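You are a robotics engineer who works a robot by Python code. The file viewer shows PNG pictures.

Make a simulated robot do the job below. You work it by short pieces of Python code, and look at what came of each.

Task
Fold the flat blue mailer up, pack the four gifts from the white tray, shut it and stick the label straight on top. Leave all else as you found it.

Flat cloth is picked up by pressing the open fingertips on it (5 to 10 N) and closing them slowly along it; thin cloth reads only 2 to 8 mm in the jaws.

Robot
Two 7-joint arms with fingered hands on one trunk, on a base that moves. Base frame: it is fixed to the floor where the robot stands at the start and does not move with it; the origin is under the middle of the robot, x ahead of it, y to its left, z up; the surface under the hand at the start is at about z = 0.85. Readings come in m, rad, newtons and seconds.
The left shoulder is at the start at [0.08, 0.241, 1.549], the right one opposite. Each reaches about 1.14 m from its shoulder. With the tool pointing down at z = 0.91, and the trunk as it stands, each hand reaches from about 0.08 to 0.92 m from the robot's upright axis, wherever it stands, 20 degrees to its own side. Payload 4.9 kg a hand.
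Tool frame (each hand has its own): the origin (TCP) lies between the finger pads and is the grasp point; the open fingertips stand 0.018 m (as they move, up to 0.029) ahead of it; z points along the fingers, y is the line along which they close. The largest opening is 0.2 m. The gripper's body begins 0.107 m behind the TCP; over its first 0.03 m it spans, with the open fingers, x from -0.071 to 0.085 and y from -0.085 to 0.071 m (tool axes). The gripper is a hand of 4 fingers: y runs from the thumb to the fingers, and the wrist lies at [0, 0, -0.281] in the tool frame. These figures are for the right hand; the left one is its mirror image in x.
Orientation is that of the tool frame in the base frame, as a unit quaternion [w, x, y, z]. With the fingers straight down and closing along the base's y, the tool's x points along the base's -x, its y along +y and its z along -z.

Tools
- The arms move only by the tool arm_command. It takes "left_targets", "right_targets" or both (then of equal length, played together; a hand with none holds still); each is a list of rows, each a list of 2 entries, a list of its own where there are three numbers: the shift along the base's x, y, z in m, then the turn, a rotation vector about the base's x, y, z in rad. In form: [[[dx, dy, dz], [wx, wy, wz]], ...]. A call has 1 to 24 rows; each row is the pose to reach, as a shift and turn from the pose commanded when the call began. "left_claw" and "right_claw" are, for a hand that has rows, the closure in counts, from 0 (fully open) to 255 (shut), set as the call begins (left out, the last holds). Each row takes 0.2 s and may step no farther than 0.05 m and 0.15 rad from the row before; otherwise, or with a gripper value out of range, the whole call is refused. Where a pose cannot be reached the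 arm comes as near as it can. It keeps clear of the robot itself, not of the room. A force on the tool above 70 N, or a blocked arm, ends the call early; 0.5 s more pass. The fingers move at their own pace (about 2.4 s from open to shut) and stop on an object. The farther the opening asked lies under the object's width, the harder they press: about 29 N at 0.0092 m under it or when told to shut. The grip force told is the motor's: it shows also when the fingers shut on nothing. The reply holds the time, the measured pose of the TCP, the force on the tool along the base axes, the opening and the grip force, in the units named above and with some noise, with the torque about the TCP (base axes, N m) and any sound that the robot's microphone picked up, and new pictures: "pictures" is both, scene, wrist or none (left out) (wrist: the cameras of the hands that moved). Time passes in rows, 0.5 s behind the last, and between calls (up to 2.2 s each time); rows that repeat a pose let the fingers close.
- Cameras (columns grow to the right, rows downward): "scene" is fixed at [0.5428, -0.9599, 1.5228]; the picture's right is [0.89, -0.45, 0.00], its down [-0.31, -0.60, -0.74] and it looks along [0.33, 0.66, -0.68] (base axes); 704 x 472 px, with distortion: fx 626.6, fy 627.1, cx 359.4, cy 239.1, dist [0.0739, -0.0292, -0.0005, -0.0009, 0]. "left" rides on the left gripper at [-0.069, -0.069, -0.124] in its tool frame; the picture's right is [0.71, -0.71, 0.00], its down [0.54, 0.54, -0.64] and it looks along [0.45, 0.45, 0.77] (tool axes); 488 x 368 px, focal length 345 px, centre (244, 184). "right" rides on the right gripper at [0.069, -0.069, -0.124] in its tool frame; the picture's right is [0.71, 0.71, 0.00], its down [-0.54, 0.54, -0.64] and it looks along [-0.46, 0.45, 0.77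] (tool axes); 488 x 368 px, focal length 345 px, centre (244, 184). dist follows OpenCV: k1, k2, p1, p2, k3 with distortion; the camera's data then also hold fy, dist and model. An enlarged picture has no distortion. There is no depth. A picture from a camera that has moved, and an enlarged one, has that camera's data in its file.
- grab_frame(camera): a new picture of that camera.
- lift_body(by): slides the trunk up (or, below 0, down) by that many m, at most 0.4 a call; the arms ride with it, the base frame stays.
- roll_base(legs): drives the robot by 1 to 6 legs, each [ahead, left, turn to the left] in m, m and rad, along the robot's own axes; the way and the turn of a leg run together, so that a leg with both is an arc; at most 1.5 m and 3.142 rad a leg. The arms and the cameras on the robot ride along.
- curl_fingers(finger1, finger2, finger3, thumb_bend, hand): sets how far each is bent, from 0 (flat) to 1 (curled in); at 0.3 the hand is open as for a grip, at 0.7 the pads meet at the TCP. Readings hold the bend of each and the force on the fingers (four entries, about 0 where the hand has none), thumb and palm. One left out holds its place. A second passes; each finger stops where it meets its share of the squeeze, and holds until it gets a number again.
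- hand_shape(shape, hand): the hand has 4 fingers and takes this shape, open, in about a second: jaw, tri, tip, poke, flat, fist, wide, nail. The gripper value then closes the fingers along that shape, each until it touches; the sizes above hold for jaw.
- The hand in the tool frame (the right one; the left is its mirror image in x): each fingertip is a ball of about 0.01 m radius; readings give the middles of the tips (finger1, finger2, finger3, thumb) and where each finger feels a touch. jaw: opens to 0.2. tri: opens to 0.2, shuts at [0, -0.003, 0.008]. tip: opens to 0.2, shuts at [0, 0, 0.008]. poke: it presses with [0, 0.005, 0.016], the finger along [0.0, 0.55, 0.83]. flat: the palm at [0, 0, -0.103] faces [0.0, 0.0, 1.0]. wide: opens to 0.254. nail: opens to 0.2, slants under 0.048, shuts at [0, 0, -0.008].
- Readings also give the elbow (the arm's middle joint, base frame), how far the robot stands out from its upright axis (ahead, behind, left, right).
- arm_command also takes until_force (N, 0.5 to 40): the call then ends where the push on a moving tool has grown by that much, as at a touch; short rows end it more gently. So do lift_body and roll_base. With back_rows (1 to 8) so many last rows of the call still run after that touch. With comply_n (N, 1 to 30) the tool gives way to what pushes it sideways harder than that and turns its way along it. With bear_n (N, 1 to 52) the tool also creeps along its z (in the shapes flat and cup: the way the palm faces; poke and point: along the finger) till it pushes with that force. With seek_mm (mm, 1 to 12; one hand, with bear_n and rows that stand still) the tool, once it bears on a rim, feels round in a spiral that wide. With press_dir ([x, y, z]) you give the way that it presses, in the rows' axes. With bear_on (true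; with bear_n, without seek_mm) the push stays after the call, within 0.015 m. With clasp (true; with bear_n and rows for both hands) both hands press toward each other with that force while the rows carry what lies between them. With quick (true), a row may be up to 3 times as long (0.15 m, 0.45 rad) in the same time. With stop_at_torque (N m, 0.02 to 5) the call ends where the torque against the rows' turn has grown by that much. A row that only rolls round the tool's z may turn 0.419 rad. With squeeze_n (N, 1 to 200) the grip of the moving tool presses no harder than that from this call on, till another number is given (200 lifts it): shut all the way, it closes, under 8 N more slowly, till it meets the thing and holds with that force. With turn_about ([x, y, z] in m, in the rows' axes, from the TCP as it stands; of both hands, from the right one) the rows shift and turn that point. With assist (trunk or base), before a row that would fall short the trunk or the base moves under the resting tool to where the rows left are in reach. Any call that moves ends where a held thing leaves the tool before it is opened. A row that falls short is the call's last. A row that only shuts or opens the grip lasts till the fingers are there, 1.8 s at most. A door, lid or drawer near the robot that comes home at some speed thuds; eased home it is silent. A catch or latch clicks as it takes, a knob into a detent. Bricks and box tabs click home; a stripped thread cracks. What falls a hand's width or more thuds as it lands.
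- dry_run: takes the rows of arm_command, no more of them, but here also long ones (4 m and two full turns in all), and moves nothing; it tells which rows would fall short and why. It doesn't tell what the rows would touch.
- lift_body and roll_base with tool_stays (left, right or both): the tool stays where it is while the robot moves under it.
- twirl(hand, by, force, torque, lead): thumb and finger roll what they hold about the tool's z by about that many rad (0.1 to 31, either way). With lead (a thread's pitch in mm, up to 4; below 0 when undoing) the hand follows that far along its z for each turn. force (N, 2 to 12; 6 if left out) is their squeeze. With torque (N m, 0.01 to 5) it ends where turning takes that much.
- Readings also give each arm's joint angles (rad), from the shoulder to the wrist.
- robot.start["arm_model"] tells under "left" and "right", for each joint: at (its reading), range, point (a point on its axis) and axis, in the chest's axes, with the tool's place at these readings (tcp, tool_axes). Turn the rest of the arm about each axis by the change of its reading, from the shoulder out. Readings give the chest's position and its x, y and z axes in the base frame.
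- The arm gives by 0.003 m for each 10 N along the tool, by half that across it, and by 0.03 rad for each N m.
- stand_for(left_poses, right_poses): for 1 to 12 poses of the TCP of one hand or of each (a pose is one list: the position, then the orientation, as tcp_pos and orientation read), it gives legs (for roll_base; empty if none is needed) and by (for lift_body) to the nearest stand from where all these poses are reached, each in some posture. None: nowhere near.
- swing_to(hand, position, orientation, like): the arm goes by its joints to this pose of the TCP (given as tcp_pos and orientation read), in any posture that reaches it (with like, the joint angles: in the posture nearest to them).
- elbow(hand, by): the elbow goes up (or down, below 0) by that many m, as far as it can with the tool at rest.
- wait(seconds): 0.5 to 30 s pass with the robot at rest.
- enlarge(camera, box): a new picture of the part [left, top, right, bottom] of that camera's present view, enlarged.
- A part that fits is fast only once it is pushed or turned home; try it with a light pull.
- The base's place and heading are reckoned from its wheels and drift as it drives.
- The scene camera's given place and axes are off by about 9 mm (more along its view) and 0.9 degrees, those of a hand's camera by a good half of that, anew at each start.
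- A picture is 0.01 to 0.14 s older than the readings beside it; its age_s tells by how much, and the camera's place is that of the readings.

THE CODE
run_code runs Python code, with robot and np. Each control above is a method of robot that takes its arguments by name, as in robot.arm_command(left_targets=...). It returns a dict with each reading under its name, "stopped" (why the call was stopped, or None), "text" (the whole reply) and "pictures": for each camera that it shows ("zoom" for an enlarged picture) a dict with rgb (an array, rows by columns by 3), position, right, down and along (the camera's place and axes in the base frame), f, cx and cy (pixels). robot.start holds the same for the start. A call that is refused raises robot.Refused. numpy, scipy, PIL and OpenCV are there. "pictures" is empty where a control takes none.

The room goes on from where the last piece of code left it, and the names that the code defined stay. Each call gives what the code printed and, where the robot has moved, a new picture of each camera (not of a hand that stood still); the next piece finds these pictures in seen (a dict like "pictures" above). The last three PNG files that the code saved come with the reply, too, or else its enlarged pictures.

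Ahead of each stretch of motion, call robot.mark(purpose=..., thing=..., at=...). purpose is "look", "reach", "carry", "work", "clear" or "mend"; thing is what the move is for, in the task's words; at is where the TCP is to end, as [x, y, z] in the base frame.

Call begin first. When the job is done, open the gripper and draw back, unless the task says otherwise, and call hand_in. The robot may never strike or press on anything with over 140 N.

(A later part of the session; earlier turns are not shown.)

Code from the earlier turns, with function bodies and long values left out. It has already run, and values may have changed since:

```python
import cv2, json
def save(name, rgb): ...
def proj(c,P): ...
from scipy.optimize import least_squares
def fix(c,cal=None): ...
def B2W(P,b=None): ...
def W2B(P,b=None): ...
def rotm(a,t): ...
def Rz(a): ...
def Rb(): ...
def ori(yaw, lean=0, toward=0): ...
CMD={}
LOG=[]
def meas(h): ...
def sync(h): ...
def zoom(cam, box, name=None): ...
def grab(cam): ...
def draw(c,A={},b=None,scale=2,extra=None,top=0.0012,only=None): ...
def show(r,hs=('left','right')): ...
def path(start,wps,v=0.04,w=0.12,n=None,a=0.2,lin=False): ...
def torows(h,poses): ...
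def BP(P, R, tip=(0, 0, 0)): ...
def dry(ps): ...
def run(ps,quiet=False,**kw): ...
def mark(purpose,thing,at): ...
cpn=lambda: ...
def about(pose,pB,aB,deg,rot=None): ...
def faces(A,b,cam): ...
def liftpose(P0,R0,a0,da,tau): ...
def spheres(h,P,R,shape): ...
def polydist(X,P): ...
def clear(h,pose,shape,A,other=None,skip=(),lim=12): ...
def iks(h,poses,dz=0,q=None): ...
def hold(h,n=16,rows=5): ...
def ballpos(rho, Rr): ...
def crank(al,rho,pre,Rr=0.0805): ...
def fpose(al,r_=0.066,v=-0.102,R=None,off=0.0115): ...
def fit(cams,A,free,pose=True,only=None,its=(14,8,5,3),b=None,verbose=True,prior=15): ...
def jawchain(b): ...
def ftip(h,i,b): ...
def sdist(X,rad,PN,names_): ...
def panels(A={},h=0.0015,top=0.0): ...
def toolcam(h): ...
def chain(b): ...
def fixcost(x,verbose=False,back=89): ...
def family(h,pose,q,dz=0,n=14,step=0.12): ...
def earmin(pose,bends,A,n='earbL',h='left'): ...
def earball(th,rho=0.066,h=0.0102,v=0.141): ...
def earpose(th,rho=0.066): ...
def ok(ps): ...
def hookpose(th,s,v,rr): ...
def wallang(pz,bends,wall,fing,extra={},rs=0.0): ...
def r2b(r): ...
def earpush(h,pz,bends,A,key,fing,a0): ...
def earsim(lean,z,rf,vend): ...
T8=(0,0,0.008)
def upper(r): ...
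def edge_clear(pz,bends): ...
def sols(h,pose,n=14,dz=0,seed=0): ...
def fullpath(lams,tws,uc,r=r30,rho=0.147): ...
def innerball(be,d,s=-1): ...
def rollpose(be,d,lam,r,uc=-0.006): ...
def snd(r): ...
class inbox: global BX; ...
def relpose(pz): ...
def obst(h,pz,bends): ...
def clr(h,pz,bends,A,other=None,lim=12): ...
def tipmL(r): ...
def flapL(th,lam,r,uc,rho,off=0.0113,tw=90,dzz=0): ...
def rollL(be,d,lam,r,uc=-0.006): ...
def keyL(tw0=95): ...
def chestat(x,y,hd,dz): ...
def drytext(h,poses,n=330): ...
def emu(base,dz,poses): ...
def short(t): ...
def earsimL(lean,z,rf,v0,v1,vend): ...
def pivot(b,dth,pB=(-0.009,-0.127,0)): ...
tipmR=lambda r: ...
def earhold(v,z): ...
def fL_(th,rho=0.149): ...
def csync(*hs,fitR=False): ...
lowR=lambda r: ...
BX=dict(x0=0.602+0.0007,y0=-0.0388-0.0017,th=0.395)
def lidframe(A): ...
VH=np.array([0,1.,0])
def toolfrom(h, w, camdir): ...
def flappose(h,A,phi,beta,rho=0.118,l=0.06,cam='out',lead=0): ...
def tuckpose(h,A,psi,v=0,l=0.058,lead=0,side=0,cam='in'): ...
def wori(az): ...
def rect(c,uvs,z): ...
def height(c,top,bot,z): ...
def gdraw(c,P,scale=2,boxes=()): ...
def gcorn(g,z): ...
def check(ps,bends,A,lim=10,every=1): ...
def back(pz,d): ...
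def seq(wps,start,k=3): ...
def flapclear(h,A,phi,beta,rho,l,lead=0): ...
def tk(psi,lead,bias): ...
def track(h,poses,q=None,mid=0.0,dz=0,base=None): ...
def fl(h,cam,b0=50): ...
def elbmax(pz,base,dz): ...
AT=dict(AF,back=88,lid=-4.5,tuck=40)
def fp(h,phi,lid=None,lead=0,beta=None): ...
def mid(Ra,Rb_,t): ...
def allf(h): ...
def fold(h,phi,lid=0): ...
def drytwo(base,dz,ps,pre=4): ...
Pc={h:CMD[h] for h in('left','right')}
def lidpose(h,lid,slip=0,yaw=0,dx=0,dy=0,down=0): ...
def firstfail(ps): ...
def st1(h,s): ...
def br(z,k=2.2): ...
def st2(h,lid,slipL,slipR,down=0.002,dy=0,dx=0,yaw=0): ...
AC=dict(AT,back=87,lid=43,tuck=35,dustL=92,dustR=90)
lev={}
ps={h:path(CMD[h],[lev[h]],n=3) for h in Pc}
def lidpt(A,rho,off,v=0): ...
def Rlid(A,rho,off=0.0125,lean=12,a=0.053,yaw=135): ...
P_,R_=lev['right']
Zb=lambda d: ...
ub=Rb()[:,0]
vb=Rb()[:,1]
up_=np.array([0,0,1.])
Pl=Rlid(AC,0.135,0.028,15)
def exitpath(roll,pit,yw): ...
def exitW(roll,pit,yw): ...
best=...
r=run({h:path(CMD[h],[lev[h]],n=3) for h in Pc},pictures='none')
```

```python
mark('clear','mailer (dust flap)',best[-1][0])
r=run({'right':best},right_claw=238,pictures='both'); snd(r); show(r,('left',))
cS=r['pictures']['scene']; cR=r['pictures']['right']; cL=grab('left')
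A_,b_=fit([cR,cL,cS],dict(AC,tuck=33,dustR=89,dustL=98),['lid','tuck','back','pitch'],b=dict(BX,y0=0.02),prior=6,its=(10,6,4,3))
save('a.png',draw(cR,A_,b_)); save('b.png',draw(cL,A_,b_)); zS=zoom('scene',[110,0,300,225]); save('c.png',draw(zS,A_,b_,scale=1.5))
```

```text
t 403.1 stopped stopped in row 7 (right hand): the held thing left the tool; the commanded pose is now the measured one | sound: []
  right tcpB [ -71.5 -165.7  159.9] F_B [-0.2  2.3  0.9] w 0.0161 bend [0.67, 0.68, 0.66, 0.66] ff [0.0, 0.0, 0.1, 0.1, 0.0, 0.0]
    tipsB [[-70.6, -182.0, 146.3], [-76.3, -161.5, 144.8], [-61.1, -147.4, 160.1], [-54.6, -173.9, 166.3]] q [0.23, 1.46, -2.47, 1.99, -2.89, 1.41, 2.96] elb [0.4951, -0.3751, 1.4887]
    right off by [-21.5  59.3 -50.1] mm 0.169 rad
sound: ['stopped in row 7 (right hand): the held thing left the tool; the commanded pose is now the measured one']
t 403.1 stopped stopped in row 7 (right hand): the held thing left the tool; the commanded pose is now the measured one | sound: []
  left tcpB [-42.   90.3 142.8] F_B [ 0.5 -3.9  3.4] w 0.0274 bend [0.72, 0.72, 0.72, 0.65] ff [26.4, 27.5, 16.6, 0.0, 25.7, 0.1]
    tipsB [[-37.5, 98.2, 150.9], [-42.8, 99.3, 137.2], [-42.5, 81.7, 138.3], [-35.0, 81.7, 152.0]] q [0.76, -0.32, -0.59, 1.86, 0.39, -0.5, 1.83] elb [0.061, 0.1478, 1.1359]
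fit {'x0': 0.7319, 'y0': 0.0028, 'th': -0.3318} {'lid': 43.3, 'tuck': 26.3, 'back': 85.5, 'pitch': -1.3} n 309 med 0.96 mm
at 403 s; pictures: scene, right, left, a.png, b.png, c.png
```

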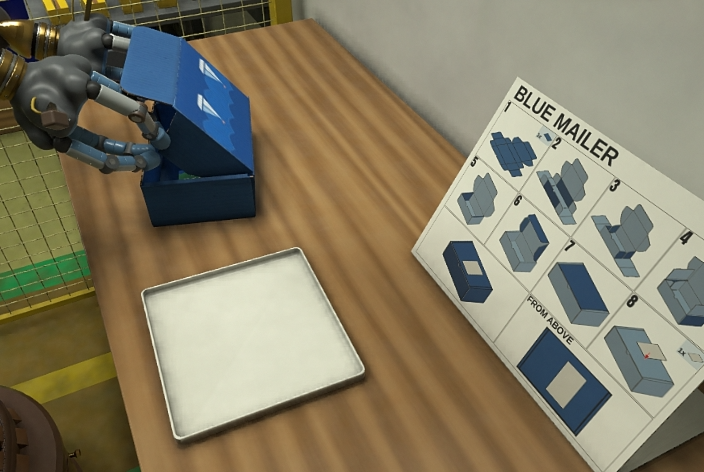

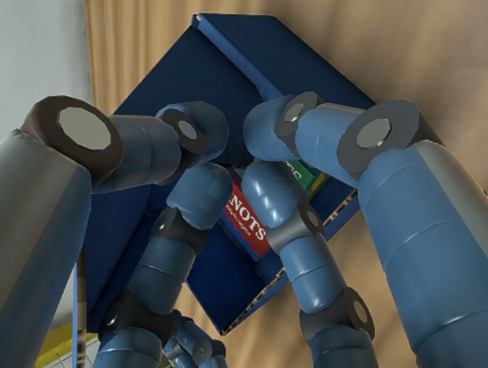

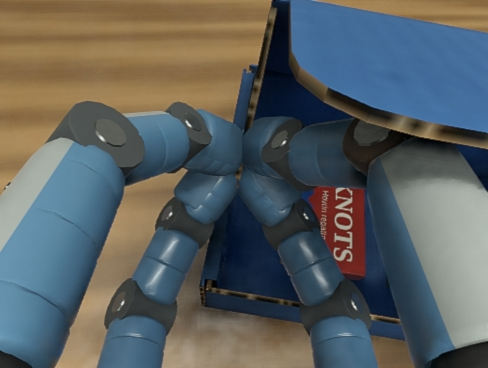

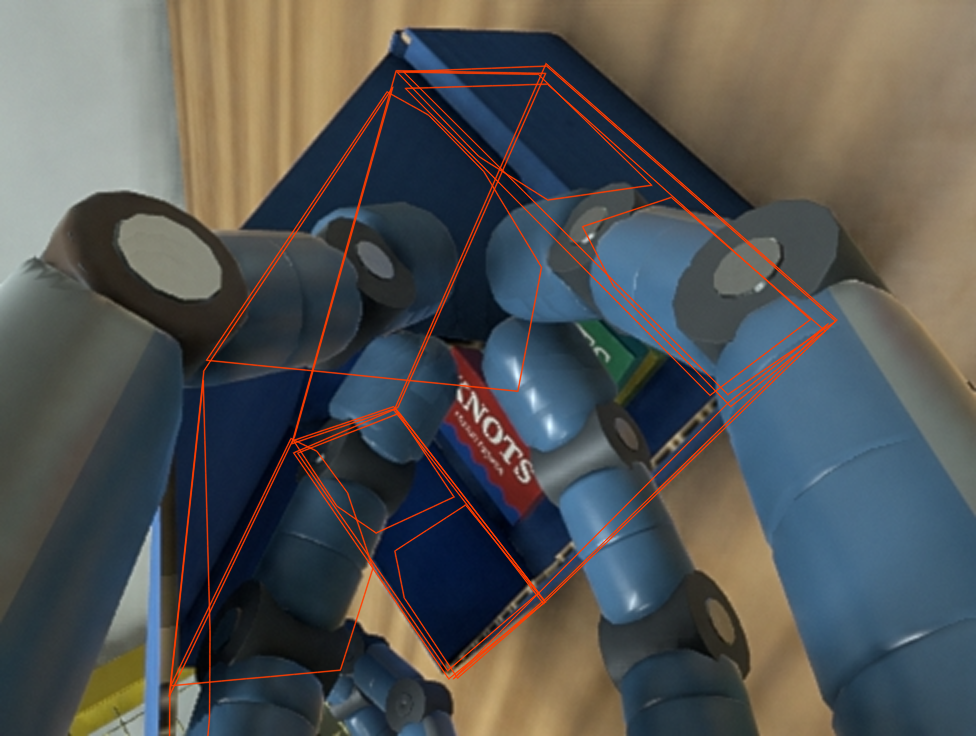

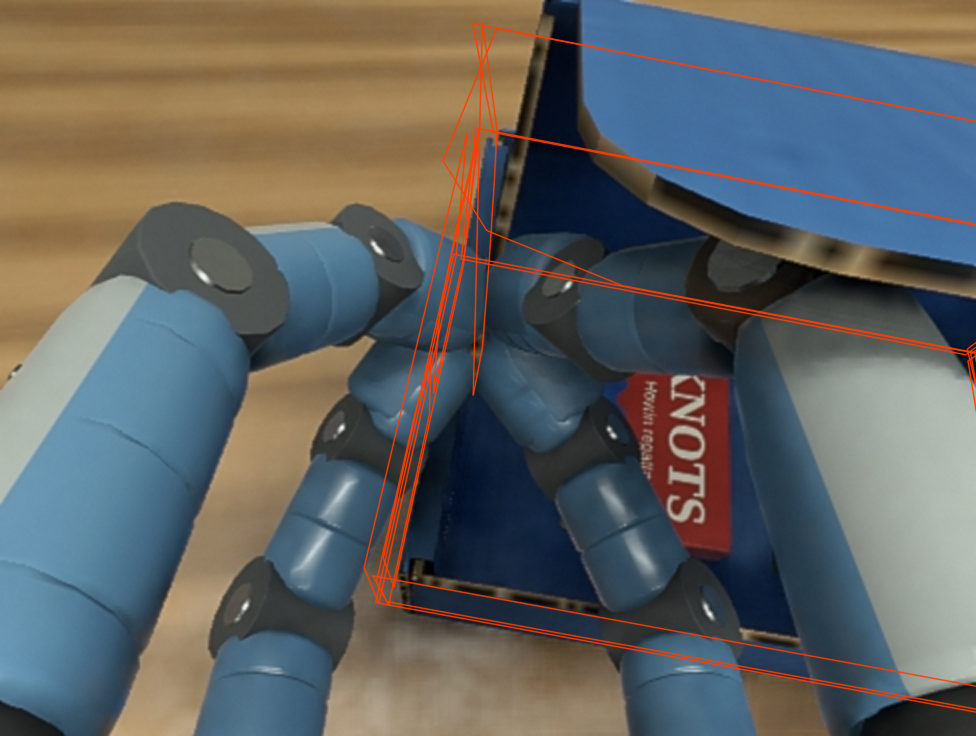

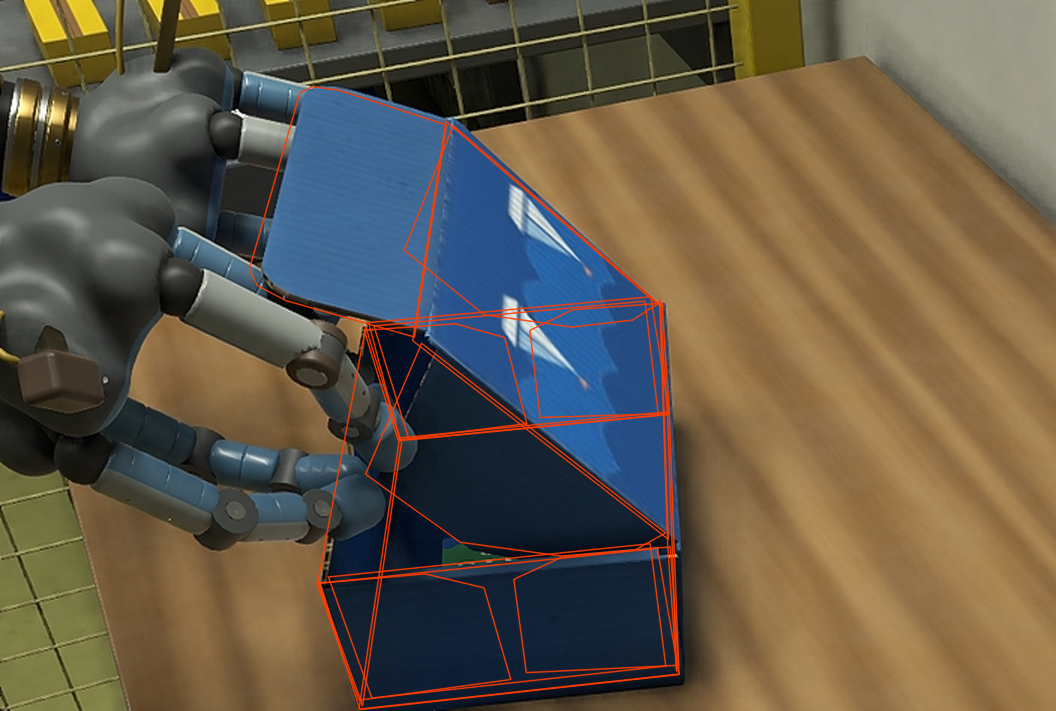

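```python
print(r['text']); print({k:LOG[-2][k] for k in('robot x, y, heading','chest position','left_tcp_pos')})
b0=dict(x0=0.735,y0=-0.005,th=-0.31)
A_,b_=fit([cR,cL],dict(AC,tuck=33,dustR=89,dustL=89),['lid','tuck','back'],b=b0,prior=6,its=(14,10,6,4,3))
save('a.png',draw(cR,A_,b_)); save('b.png',draw(cL,A_,b_)); save('c.png',cv2.resize(br(zoom('scene',[125,120,275,240])),None,fx=1.5,fy=1.5,interpolation=cv2.INTER_CUBIC))
```

```text
t: 403.1
left_tcp_pos: [0.7287, 0.1194, 0.9933]
left_orientation: [0.473, -0.275, 0.786, -0.288]
left_force: [-0.5, -3.9, 3.4]
left_moment: [0.18, -0.06, 0.05]
left_grip_width: 0.0274
left_gripper_force: 28.3
left_shape: wide
left_bend: [0.72, 0.72, 0.72, 0.65]
left_finger forces: [26.4, 27.5, 16.6, 0.0, 25.7, 0.1]
left_fingertips: [[-0.0119, -0.0023, 0.0014], [-0.0036, 0.0098, 0.0018], [0.0094, -0.002, 0.001], [-0.0002, -0.0142, 0.0026]]
left_touch: [[-0.0076, -0.001, 0.0007], [-0.0023, 0.0049, 0.0001], [0.0049, -0.0013, 0.0052], [-0.0031, -0.0095, 0.0034]]
left_joint angles: [0.759, -0.316, -0.59, 1.857, 0.391, -0.497, 1.833]
left_elbow: [0.061, 0.1478, 1.1359]
right_tcp_pos: [0.6366, -0.1213, 1.0104]
right_orientation: [0.339, -0.383, 0.827, -0.231]
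right_force: [0.4, 2.3, 0.9]
right_moment: [-0.16, 0.05, -0.15]
right_grip_width: 0.0161
right_gripper_force: 0.1
right_shape: wide
right_bend: [0.67, 0.68, 0.66, 0.66]
right_finger forces: [0.0, 0.0, 0.1, 0.1, 0.0, 0.0]
right_fingertips: [[0.0194, 0.0007, 0.0086], [0.0033, 0.0146, 0.0067], [-0.019, 0.002, 0.0088], [0.0003, -0.0182, 0.0078]]
right_joint angles: [0.229, 1.457, -2.466, 1.99, -2.887, 1.41, 2.96]
right_elbow: [0.4951, -0.3751, 1.4887]
right joints allow a turn about the tool's z of: [0.0, -6.109]
trunk travel left (down, up): [-0.586, 0.254]
robot x, y, heading: [0.0234, 0.0026, -0.122]
stands out: [0.709, 0.3, 0.353, 0.394]
chest position: [0.027, 0.003, 1.571]
chest axes: [[0.9924, -0.1233, -0.0033], [0.1233, 0.9924, -0.0011], [0.0034, 0.0006, 1.0]]
stopped in row 7 (right hand): the held thing left the tool; the commanded pose is now the measured one
{'robot x, y, heading': [0.0234, 0.0028, -0.12], 'chest position': [0.0262, 0.0008, 1.5687], 'left_tcp_pos': [0.7375, 0.1386, 0.9935]}
fit {'x0': 0.7295, 'y0': -0.0086, 'th': -0.3536} {'lid': 48.5, 'tuck': 22.1, 'back': 81.4} n 177 med 0.87 mm
at 403 s; pictures: a.png, b.png, c.png
```

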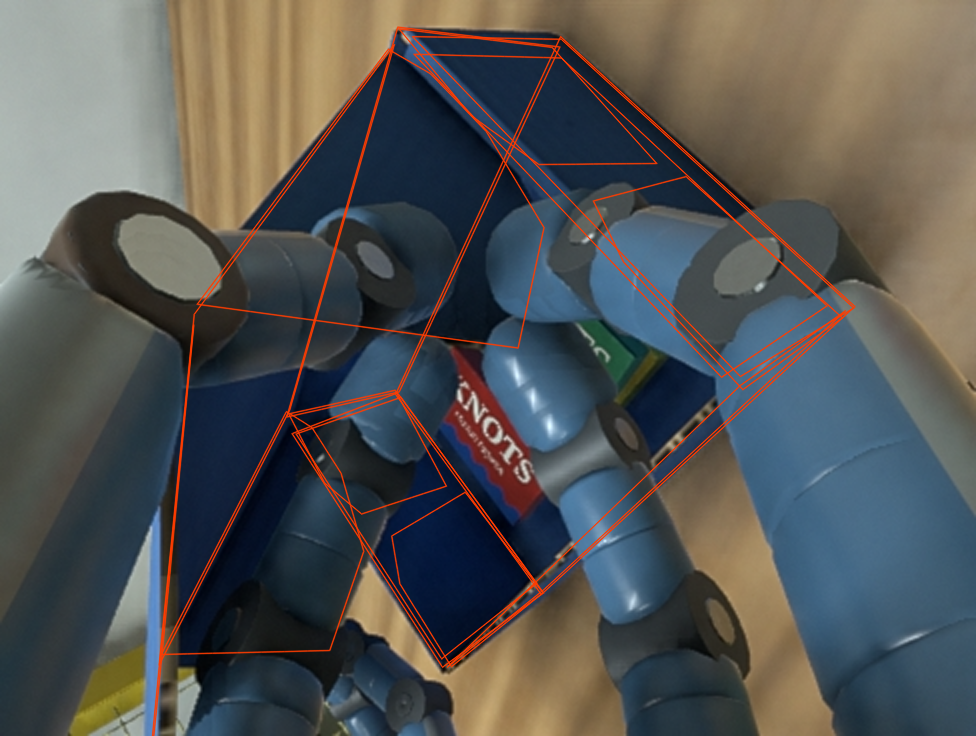

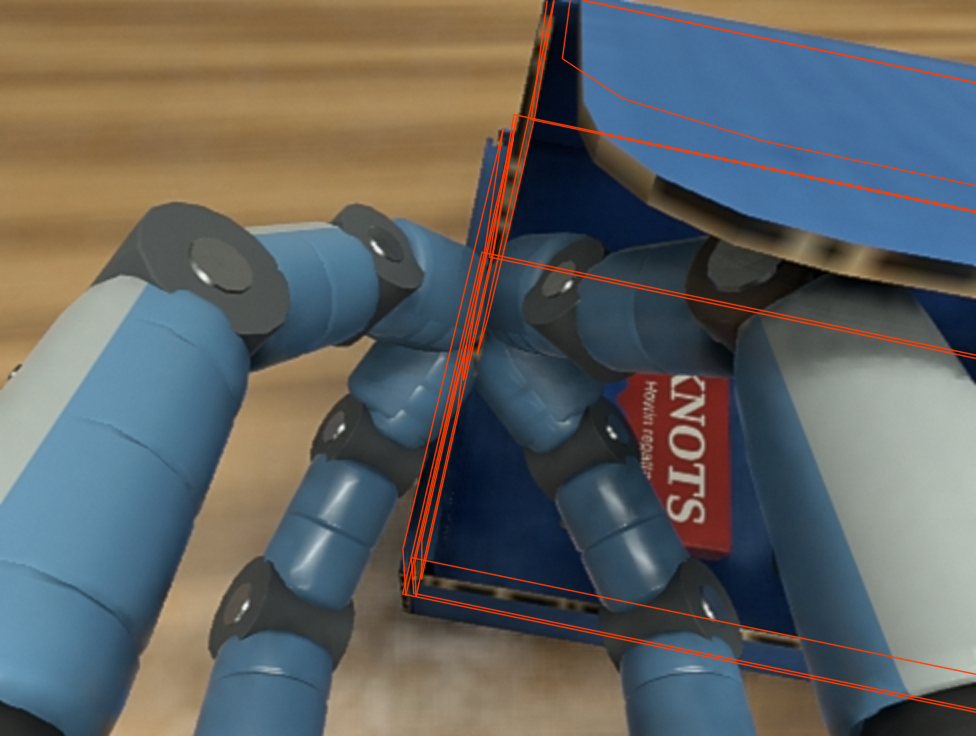

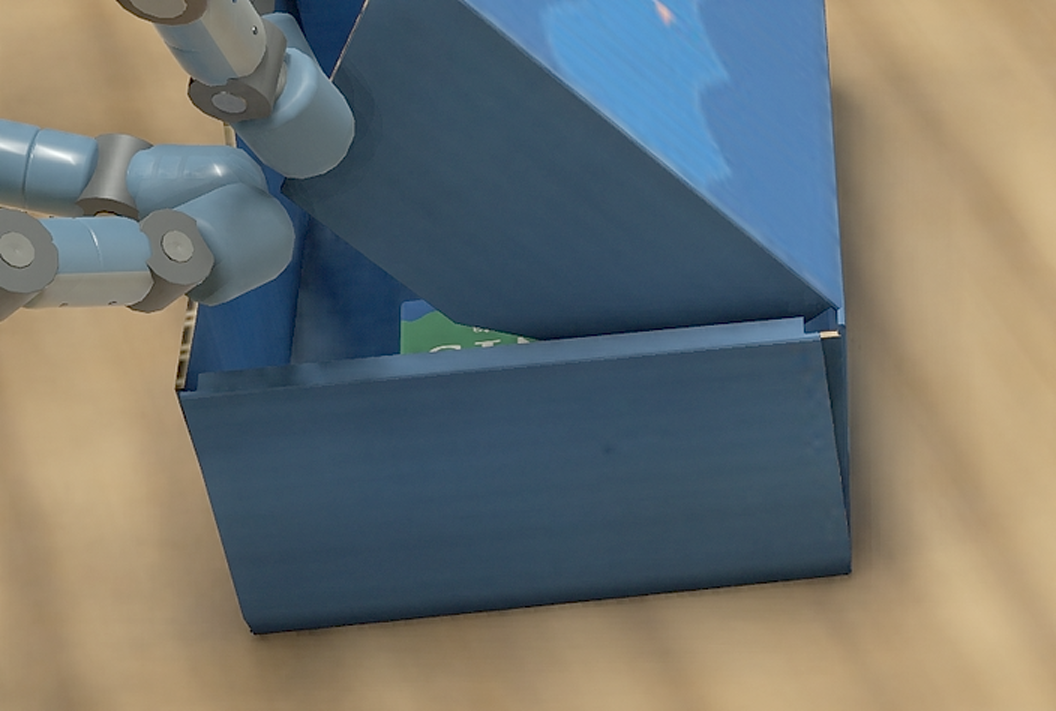

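```python
for h in Pc: sync(h)
csync('left','right')
def mfit(obs,A,free,b,w=None):
    # obs: (cam, uv, function(A)->box point)
    def un(x): return dict(A,**{k:A.get(k,0)+x[3+j] for j,k in enumerate(free)}),dict(x0=b['x0']+x[0]/1e3,y0=b['y0']+x[1]/1e3,th=b['th']+x[2]/100)
    def rs(x):
        A2,b2=un(x); o=[]
        for c,uv,f in obs:
            P=B2W(f(A2),b2); o+=list((proj(c,P[None])[0]-uv)*((P-c['position'])@c['along'])/c['f']*1e3*(0.4 if c['cam']=='scene' else 1))
        return np.r_[o,x[3:]/5]
    s=least_squares(rs,np.zeros(3+len(free))); A2,b2=un(s.x); print({k:round(float(v),4) for k,v in b2.items()},{k:round(float(A2[k]),1) for k in free},s.fun.round(1)); return A2,b2
pn=lambda n,i:(lambda A:panels(A)[n][i])
fR_,fL_,fS_=fix(cR),fix(cL),fix(zS)
obs=[(fR_,np.array([556,33])/2,lambda A:np.array([0.0825,-0.1325,0.001])),(fR_,np.array([408,29])/2,lambda A:np.array([0.0825,-0.1325,0.084])),(fR_,np.array([447,672])/2,pn('front',2)),
     (fL_,np.array([412,577])/2,pn('front',2)),(fL_,np.array([488,138])/2,lambda A:np.array([0.0825,0.1315,0.084])),
     (fS_,np.array([684,684])/1.5,lambda A:np.array([0.0825,-0.1325,0.001])),(fS_,np.array([321,583])/1.5,lambda A:np.array([-0.0825,-0.1325,0.083])),(fS_,np.array([430,333])/1.5,pn('lid',3)),(fS_,np.array([455,119])/1.5,pn('lid',2)),(fS_,np.array([664,303])/1.5,pn('lid',1)),(fR_,np.array([520,347])/2,pn('dustR',4))]
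A_,b_=mfit(obs,dict(AC,back=86,dustR=89,dustL=89,tuck=33),['lid','back','front'],dict(x0=0.73,y0=-0.008,th=-0.34))
BX.update(b_); AC=dict(A_); print((W2B(meas('right')[0])*1e3).round(1),(W2B(meas('left')[0])*1e3).round(1),clear('right',meas('right'),[0.67]*4,AC,lim=25))
save('a.png',draw(cR,AC)); save('b.png',draw(cL,AC)); save('c.png',draw(zS,AC,scale=1.5))
```

```text
{'x0': 0.7284, 'y0': -0.0077, 'th': -0.3229} {'lid': 43.8, 'back': 85.0, 'front': 89.6} [ 0.3  1.1 -1.1  1.1  2.7 -0.2  0.8 -1.1  0.1 -1.7 -0.5  1.2 -0.   2.  -0.7  2.2 -0.4  0.9  0.1  2.5 -1.3  0.5  0.2 -0.2  0.3]
[ -51.  -136.8  159.9] [-40.1 120.6 142.8] ['f3.0-tuck -7', 'f3.2-dustR -4']
at 403 s; pictures: scene, a.png, b.png, c.png
```

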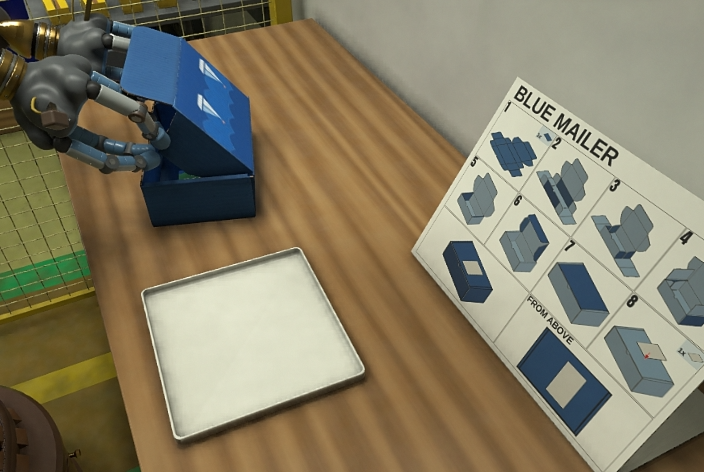

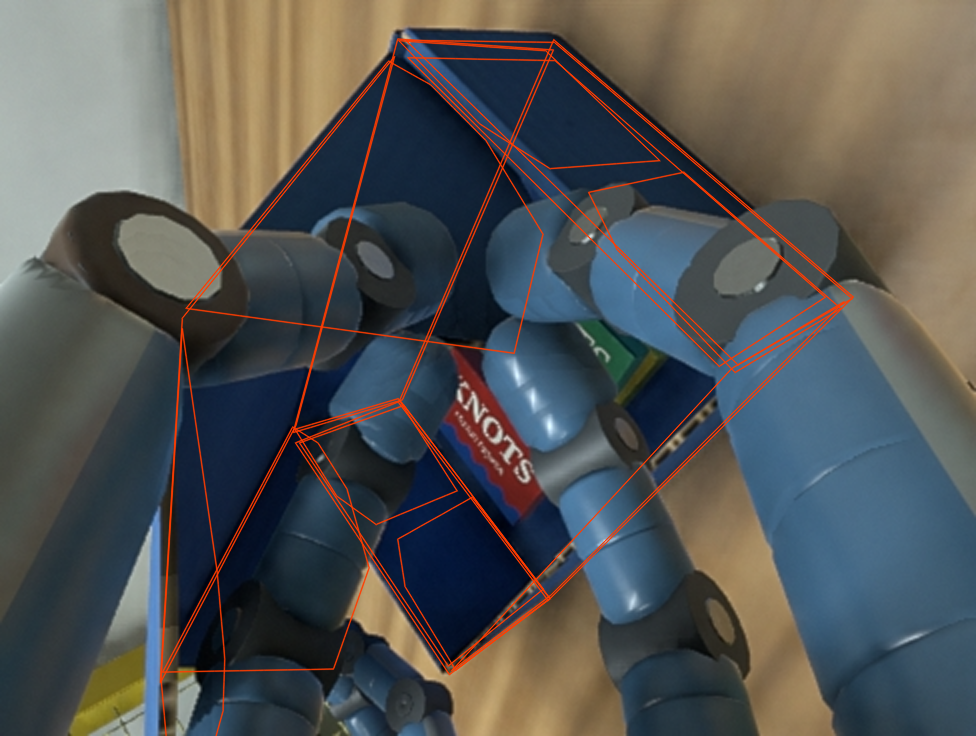

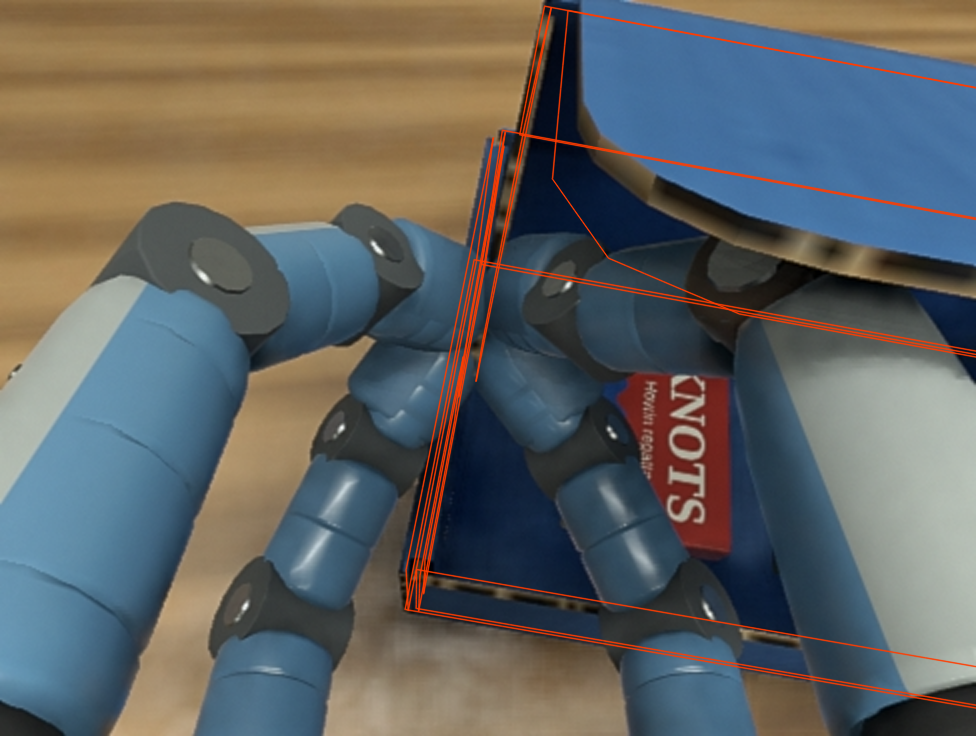

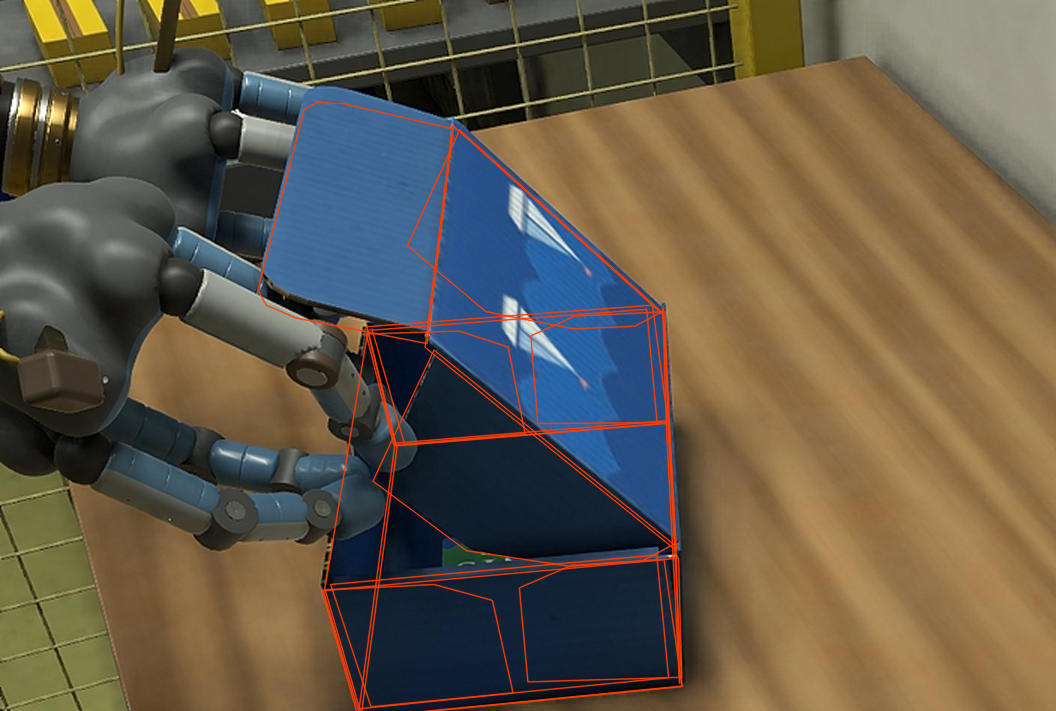

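```python
AC['tuck']=30; ub=Rb()[:,0]; vb=Rb()[:,1]; P_,R_=CMD['right']; Pl=Rlid(AC,0.135,0.026,15)
W=[(P_-0.006*ub-0.045*vb+0.002*up_,mid(R_,Pl[1],0.08)),(B2W([-0.04,-0.235,0.215]),mid(R_,Pl[1],0.4))]
p1=path(CMD['right'],W,v=0.03,w=0.12)
W2=[(B2W([0.015,-0.17,0.275]),mid(R_,Pl[1],0.8)),(B2W([0.055,-0.05,0.265]),Pl[1]),Pl]
p2=path(p1[-1],W2,v=0.04,w=0.13); f_=firstfail({'right':p1+p2}); print(len(p1),len(p2),f_)
for p in p1: print(clr('right',p,[0.67]*4,AC,lim=10))
for i,p in enumerate(p2): print(clr('right',p,[max(0.44,0.67-0.05*(i+1))]*4,AC,other=('left',CMD['left'],[0.7]*4),lim=16))
```

```text
6 10 {}
['f3.0-tuck -3', 'f3.2-dustR 2']
['f3.0-tuck 6']
[]
[]
[]
[]
['hands f2.0-body 243']
['hands f2.0-body 224']
['hands f2.0-body 204']
['hands f2.0-body 184']
['hands f2.1-f4.0 160']
['hands f2.1-f4.0 132']
['hands f2.2-f4.0 107']
['hands f2.2-f4.1 88']
['hands f2.2-f4.1 71']
['f2.2-lid 14', 'hands f2.2-f4.1 66']
at 403 s; pictures: scene
```

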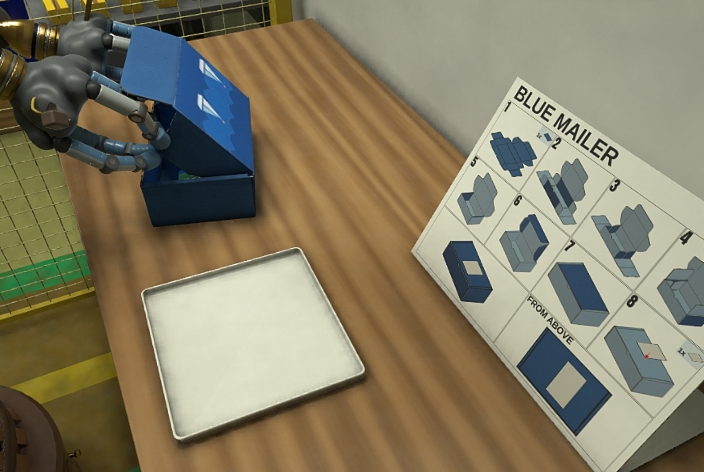

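```python
mark('reach','mailer (lid)',Rlid(AC,0.135,0.0125,15)[0])
r=run({'right':p1},quiet=True)
if not r['stopped']:
    r=run({'right':p2},right_claw=125,pictures='both'); snd(r); show(r,('left',))
    cS=r['pictures']['scene']; cR=r['pictures']['right']; cL=grab('left'); zS=zoom('scene',[100,0,300,235])
    A_,b_=fit([cR,cL,cS],AC,['lid','tuck','back'],prior=4,its=(6,4,3))
    save('a.png',draw(cR,A_,b_)); save('b.png',draw(cL,A_,b_)); save('c.png',draw(zS,A_,b_,scale=1.5))
```

```text
t 407.5 stopped stopped in row 10 (left hand): the held thing left the tool; the commanded pose is now the measured one | sound: []
  right tcpB [ 70.9  -6.4 242.6] F_B [ 0.8 -1.4  2.4] w 0.1298 bend [0.44, 0.44, 0.45, 0.44] ff [0.1, 0.0, 0.0, 0.1, 0.7, 3.0]
    tipsB [[23.8, -59.2, 218.4], [20.5, 46.8, 223.0], [122.6, 46.5, 249.5], [125.3, -58.8, 247.8]] q [0.21, 1.43, -1.85, 1.4, -1.95, 1.22, 2.29] elb [0.5028, -0.3518, 1.4897]
    right off by [-3.5 -6.4 17.9] mm 0.032 rad
sound: ['stopped in row 10 (left hand): the held thing left the tool; the commanded pose is now the measured one']
t 407.5 stopped stopped in row 10 (left hand): the held thing left the tool; the commanded pose is now the measured one | sound: []
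  left tcpB [-38.9 127.7 140.1] F_B [-0.   0.1  0.3] w 0.0239 bend [0.73, 0.74, 0.72, 0.66] ff [0.0, 0.1, 0.0, 0.0, 0.0, 0.0]
    tipsB [[-39.1, 135.1, 141.5], [-42.7, 123.7, 133.9], [-36.9, 117.2, 136.9], [-31.0, 120.0, 148.6]] q [0.79, -0.32, -0.61, 1.86, 0.36, -0.5, 1.87] elb [0.0609, 0.1466, 1.1323]
fit {'x0': 0.7226, 'y0': -0.0068, 'th': -0.2989} {'lid': 44.0, 'tuck': 30.7, 'back': 84.3} n 16 med 0.77 mm
at 408 s; pictures: scene, right, left, a.png, b.png, c.png
```

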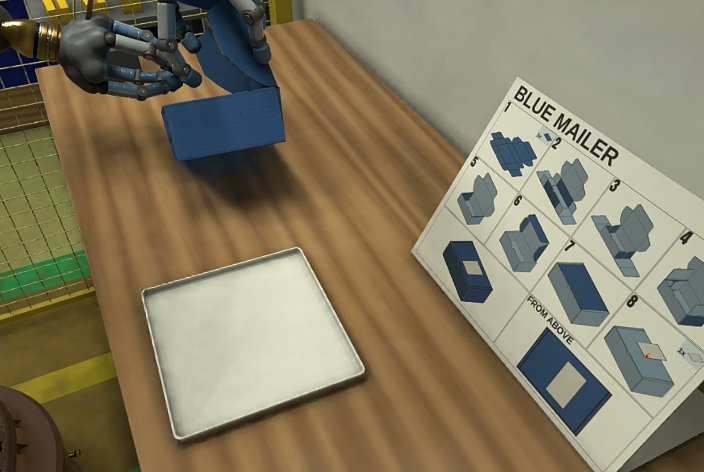

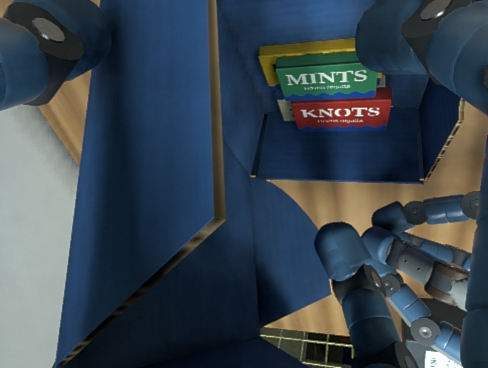

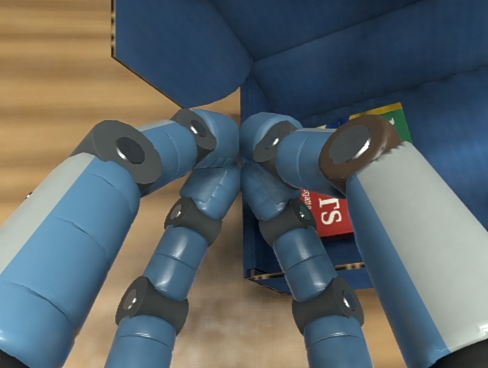

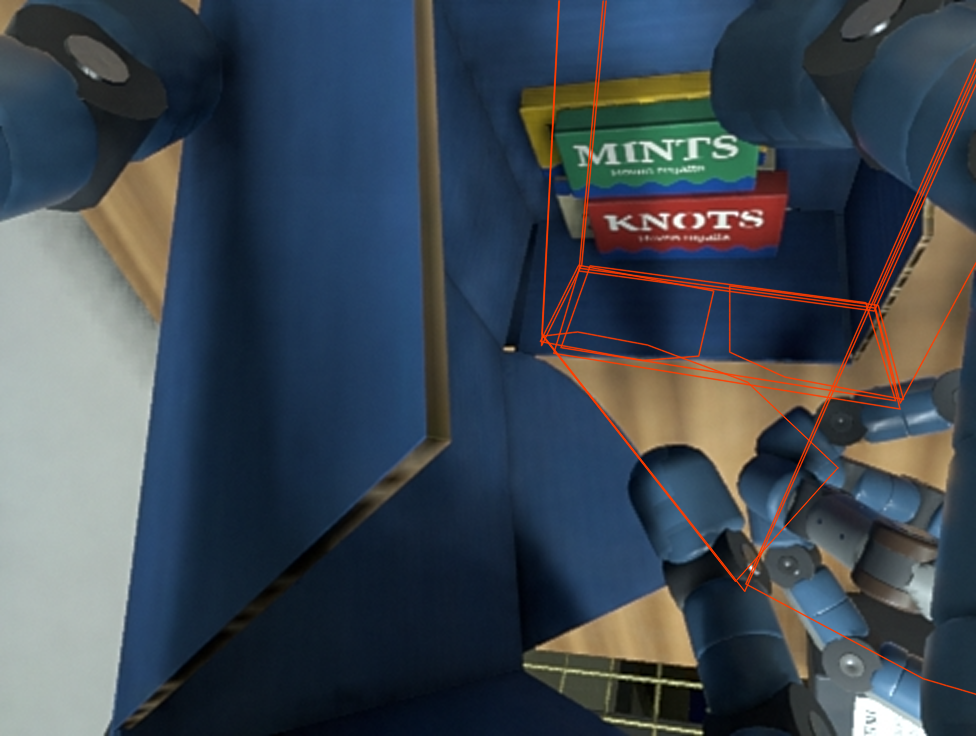

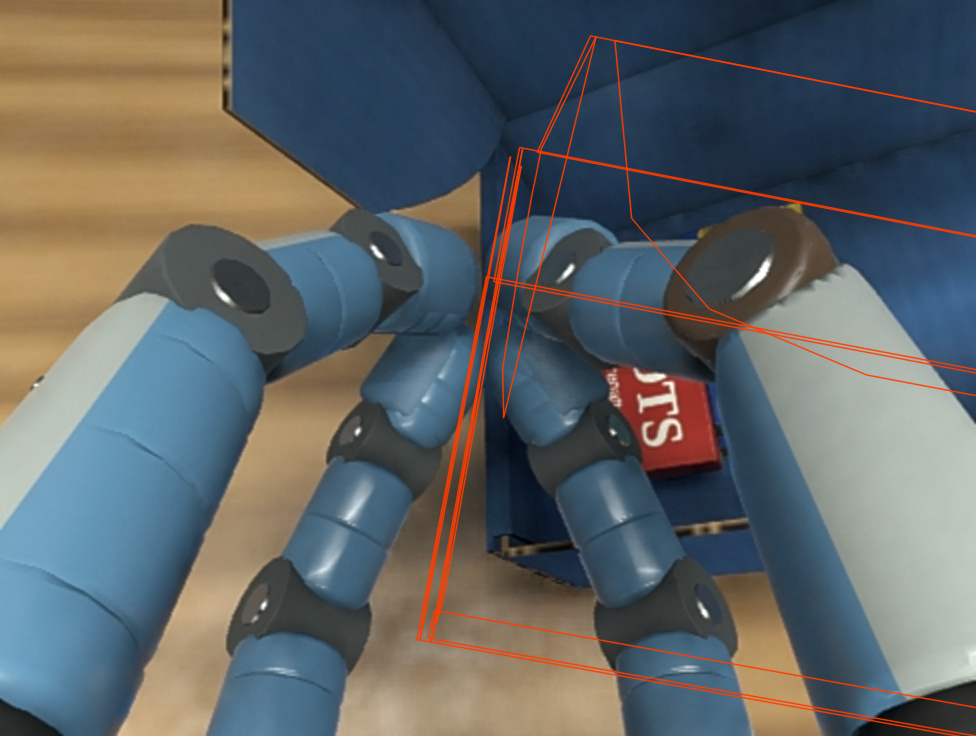

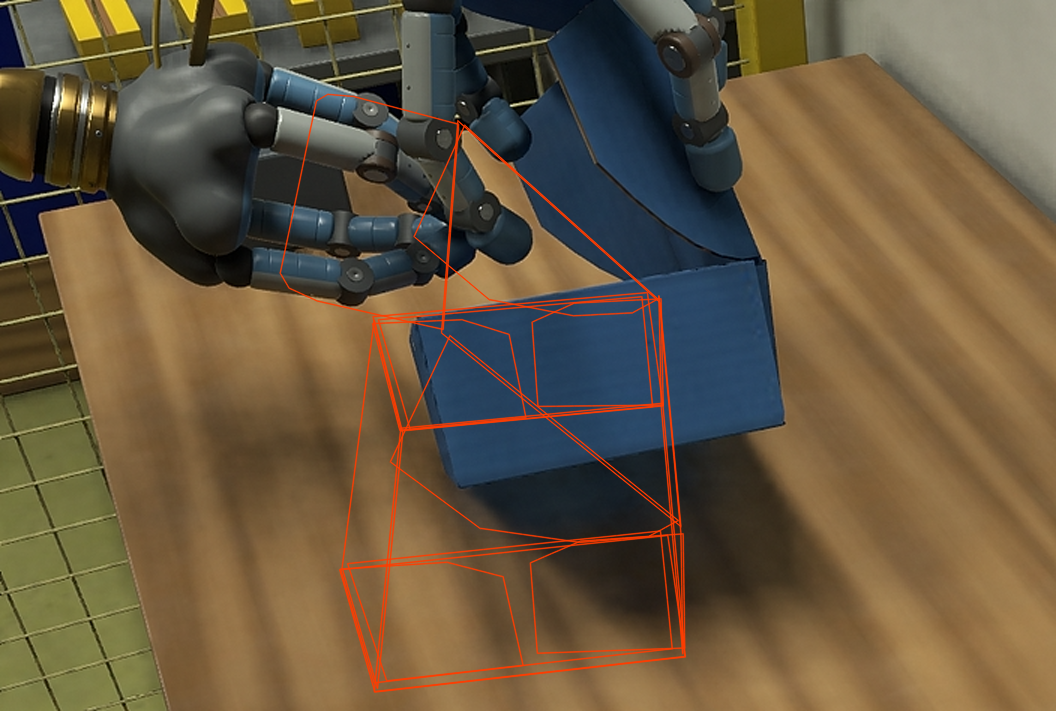

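```python
for q in LOG[-2:]: print(q['t'],q['stopped'],q.get('heard')); show(q); print(q.get('right_touch'),q.get('left_touch'))
fR_,fL_,fS_=fix(cR),fix(cL),fix(zS)
obs=[(fS_,np.array([784,424])/1.5,pn('outR',1)),(fS_,np.array([459,487])/1.5,pn('outR',0)),(fS_,np.array([413,319])/1.5,pn('outR',3)),(fS_,np.array([757,261])/1.5,pn('outR',2)),(fS_,np.array([596,162])/1.5,pn('dustR',3)),(fS_,np.array([549,38])/1.5,pn('dustR',4)),
 (fR_,np.array([510,349])/2,pn('outL',2)),(fR_,np.array([853,361])/2,pn('outL',3)),(fR_,np.array([437,440])/2,pn('dustR',4)),(fR_,np.array([522,652])/2,pn('lid',2)),(fR_,np.array([120,728])/2,pn('dustR',5)),
 (fL_,np.array([500,548])/2,pn('front',2)),(fL_,np.array([505,122])/2,pn('lid',1)),(fL_,np.array([227,108])/2,pn('dustL',4)),(fL_,np.array([358,208])/2,pn('dustL',3))]
def mfit2(obs,A,free,b):
    for i in range(4): A,b=mfit(obs,A,free,b)
    return A,b
AM_,bM=mfit2(obs,dict(AC,lid=10,tilt=-22,dz=50,pitch=0,dustL=55,dustR=55,tuck=35),['lid','tilt','dz','pitch','dustL','dustR'],dict(x0=0.76,y0=0.02,th=-0.3))
save('a.png',draw(cR,AM_,bM)); save('b.png',draw(cL,AM_,bM)); save('c.png',draw(zS,AM_,bM,scale=1.5))
print((panels(AM_)['base']*1e3).round(1))
```

```text
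404.9 None None
t 404.9 stopped None | sound: []
  left tcpB [-39.8  94.8 142.6] F_B [ -0.5 -52.9  11.4] w 0.0285 bend [0.73, 0.74, 0.71, 0.64] ff [0.0, 0.1, 20.2, 0.1, 52.1, 0.0]
    tipsB [[-36.9, 98.1, 152.1], [-43.2, 96.9, 138.6], [-34.8, 79.0, 142.7], [-27.3, 83.4, 155.3]] q [0.75, -0.33, -0.61, 1.86, 0.39, -0.5, 1.83] elb [0.0534, 0.1445, 1.1351]
  right tcpB [ -45.2 -217.6  212.8] F_B [  0.1  52.2 -12. ] w 0.0173 bend [0.67, 0.67, 0.49, 0.66] ff [0.0, 0.0, 53.8, 0.0, 0.0, 0.0]
    tipsB [[-48.4, -233.1, 198.7], [-54.0, -207.6, 197.8], [-37.3, -151.6, 206.7], [-27.6, -226.5, 214.4]] q [0.6, 1.52, -2.27, 2.17, -2.68, 1.25, 2.7] elb [0.4248, -0.5202, 1.5218]
[None, None, [-0.0627, 0.0284, 0.027], None] [None, None, [0.0074, -0.0073, 0.0082], [-0.004, -0.0176, 0.0063]]
407.5 stopped in row 10 (left hand): the held thing left the tool; the commanded pose is now the measured one None
t 407.5 stopped stopped in row 10 (left hand): the held thing left the tool; the commanded pose is now the measured one | sound: []
  left tcpB [-38.9 127.7 140.1] F_B [-0.   0.1  0.3] w 0.0239 bend [0.73, 0.74, 0.72, 0.66] ff [0.0, 0.1, 0.0, 0.0, 0.0, 0.0]
    tipsB [[-39.1, 135.1, 141.5], [-42.7, 123.7, 133.9], [-36.9, 117.2, 136.9], [-31.0, 120.0, 148.6]] q [0.79, -0.32, -0.61, 1.86, 0.36, -0.5, 1.87] elb [0.0609, 0.1466, 1.1323]
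  right tcpB [ 70.9  -6.4 242.6] F_B [ 0.8 -1.4  2.4] w 0.1298 bend [0.44, 0.44, 0.45, 0.44] ff [0.1, 0.0, 0.0, 0.1, 0.7, 3.0]
    tipsB [[23.8, -59.2, 218.4], [20.5, 46.8, 223.0], [122.6, 46.5, 249.5], [125.3, -58.8, 247.8]] q [0.21, 1.43, -1.85, 1.4, -1.95, 1.22, 2.29] elb [0.5028, -0.3518, 1.4897]
[None, None, None, [0.0008, -0.0667, 0.0116]] None
{'x0': 0.7619, 'y0': -0.0441, 'th': -0.1248} {'lid': 16.9, 'tilt': -31.3, 'dz': 65.2, 'pitch': 1.0, 'dustL': 69.6, 'dustR': 59.9} [ 0.4  0.6 -0.5 -0.3  1.2 -0.5 -0.3  0.7  0.5 -0.  -0.   0.9  4.2 -1.4 -0.8 -0.8 -0.3  0.5 -0.1  1.2  1.1 -0.9 -0.1 -2.   1.  -1.9 -2.  -0.6  1.1  0.5  1.4
 -1.9  3.   0.2  2.9  1. ]
{'x0': 0.762, 'y0': -0.0441, 'th': -0.1242} {'lid': 16.9, 'tilt': -31.4, 'dz': 65.3, 'pitch': 1.0, 'dustL': 70.0, 'dustR': 60.2} [ 0.4  0.5 -0.4 -0.4  1.2 -0.6 -0.3  0.7  0.5 -0.1 -0.1  0.9  4.2 -1.3 -0.8 -0.7 -0.2  0.7 -0.1  1.3  1.  -0.8 -0.1 -2.   0.9 -1.9 -1.7 -0.6  1.5  0.5  0.
 -0.   0.   0.   0.1  0.1]
{'x0': 0.762, 'y0': -0.0441, 'th': -0.1241} {'lid': 16.9, 'tilt': -31.4, 'dz': 65.3, 'pitch': 1.0, 'dustL': 70.0, 'dustR': 60.2} [ 0.4  0.5 -0.4 -0.4  1.2 -0.6 -0.3  0.7  0.5 -0.1 -0.1  0.9  4.2 -1.3 -0.8 -0.7 -0.1  0.7 -0.1  1.3  1.  -0.8 -0.1 -2.   0.9 -1.9 -1.7 -0.6  1.5  0.5 -0.
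 -0.  -0.   0.   0.   0. ]
{'x0': 0.762, 'y0': -0.0441, 'th': -0.1241} {'lid': 16.9, 'tilt': -31.4, 'dz': 65.3, 'pitch': 1.0, 'dustL': 70.0, 'dustR': 60.2} [ 0.4  0.5 -0.4 -0.4  1.2 -0.6 -0.3  0.7  0.5 -0.1 -0.1  0.9  4.2 -1.3 -0.8 -0.7 -0.1  0.7 -0.1  1.3  1.  -0.8 -0.1 -2.   0.9 -1.9 -1.7 -0.6  1.5  0.5 -0.
 -0.  -0.   0.   0.   0. ]
[[ -82.5 -110.4  137.4]
 [  82.5 -111.9  135. ]
 [  82.5  111.9   -1.4]
 [ -82.5  113.3    1. ]]
at 408 s; pictures: a.png, b.png, c.png
```

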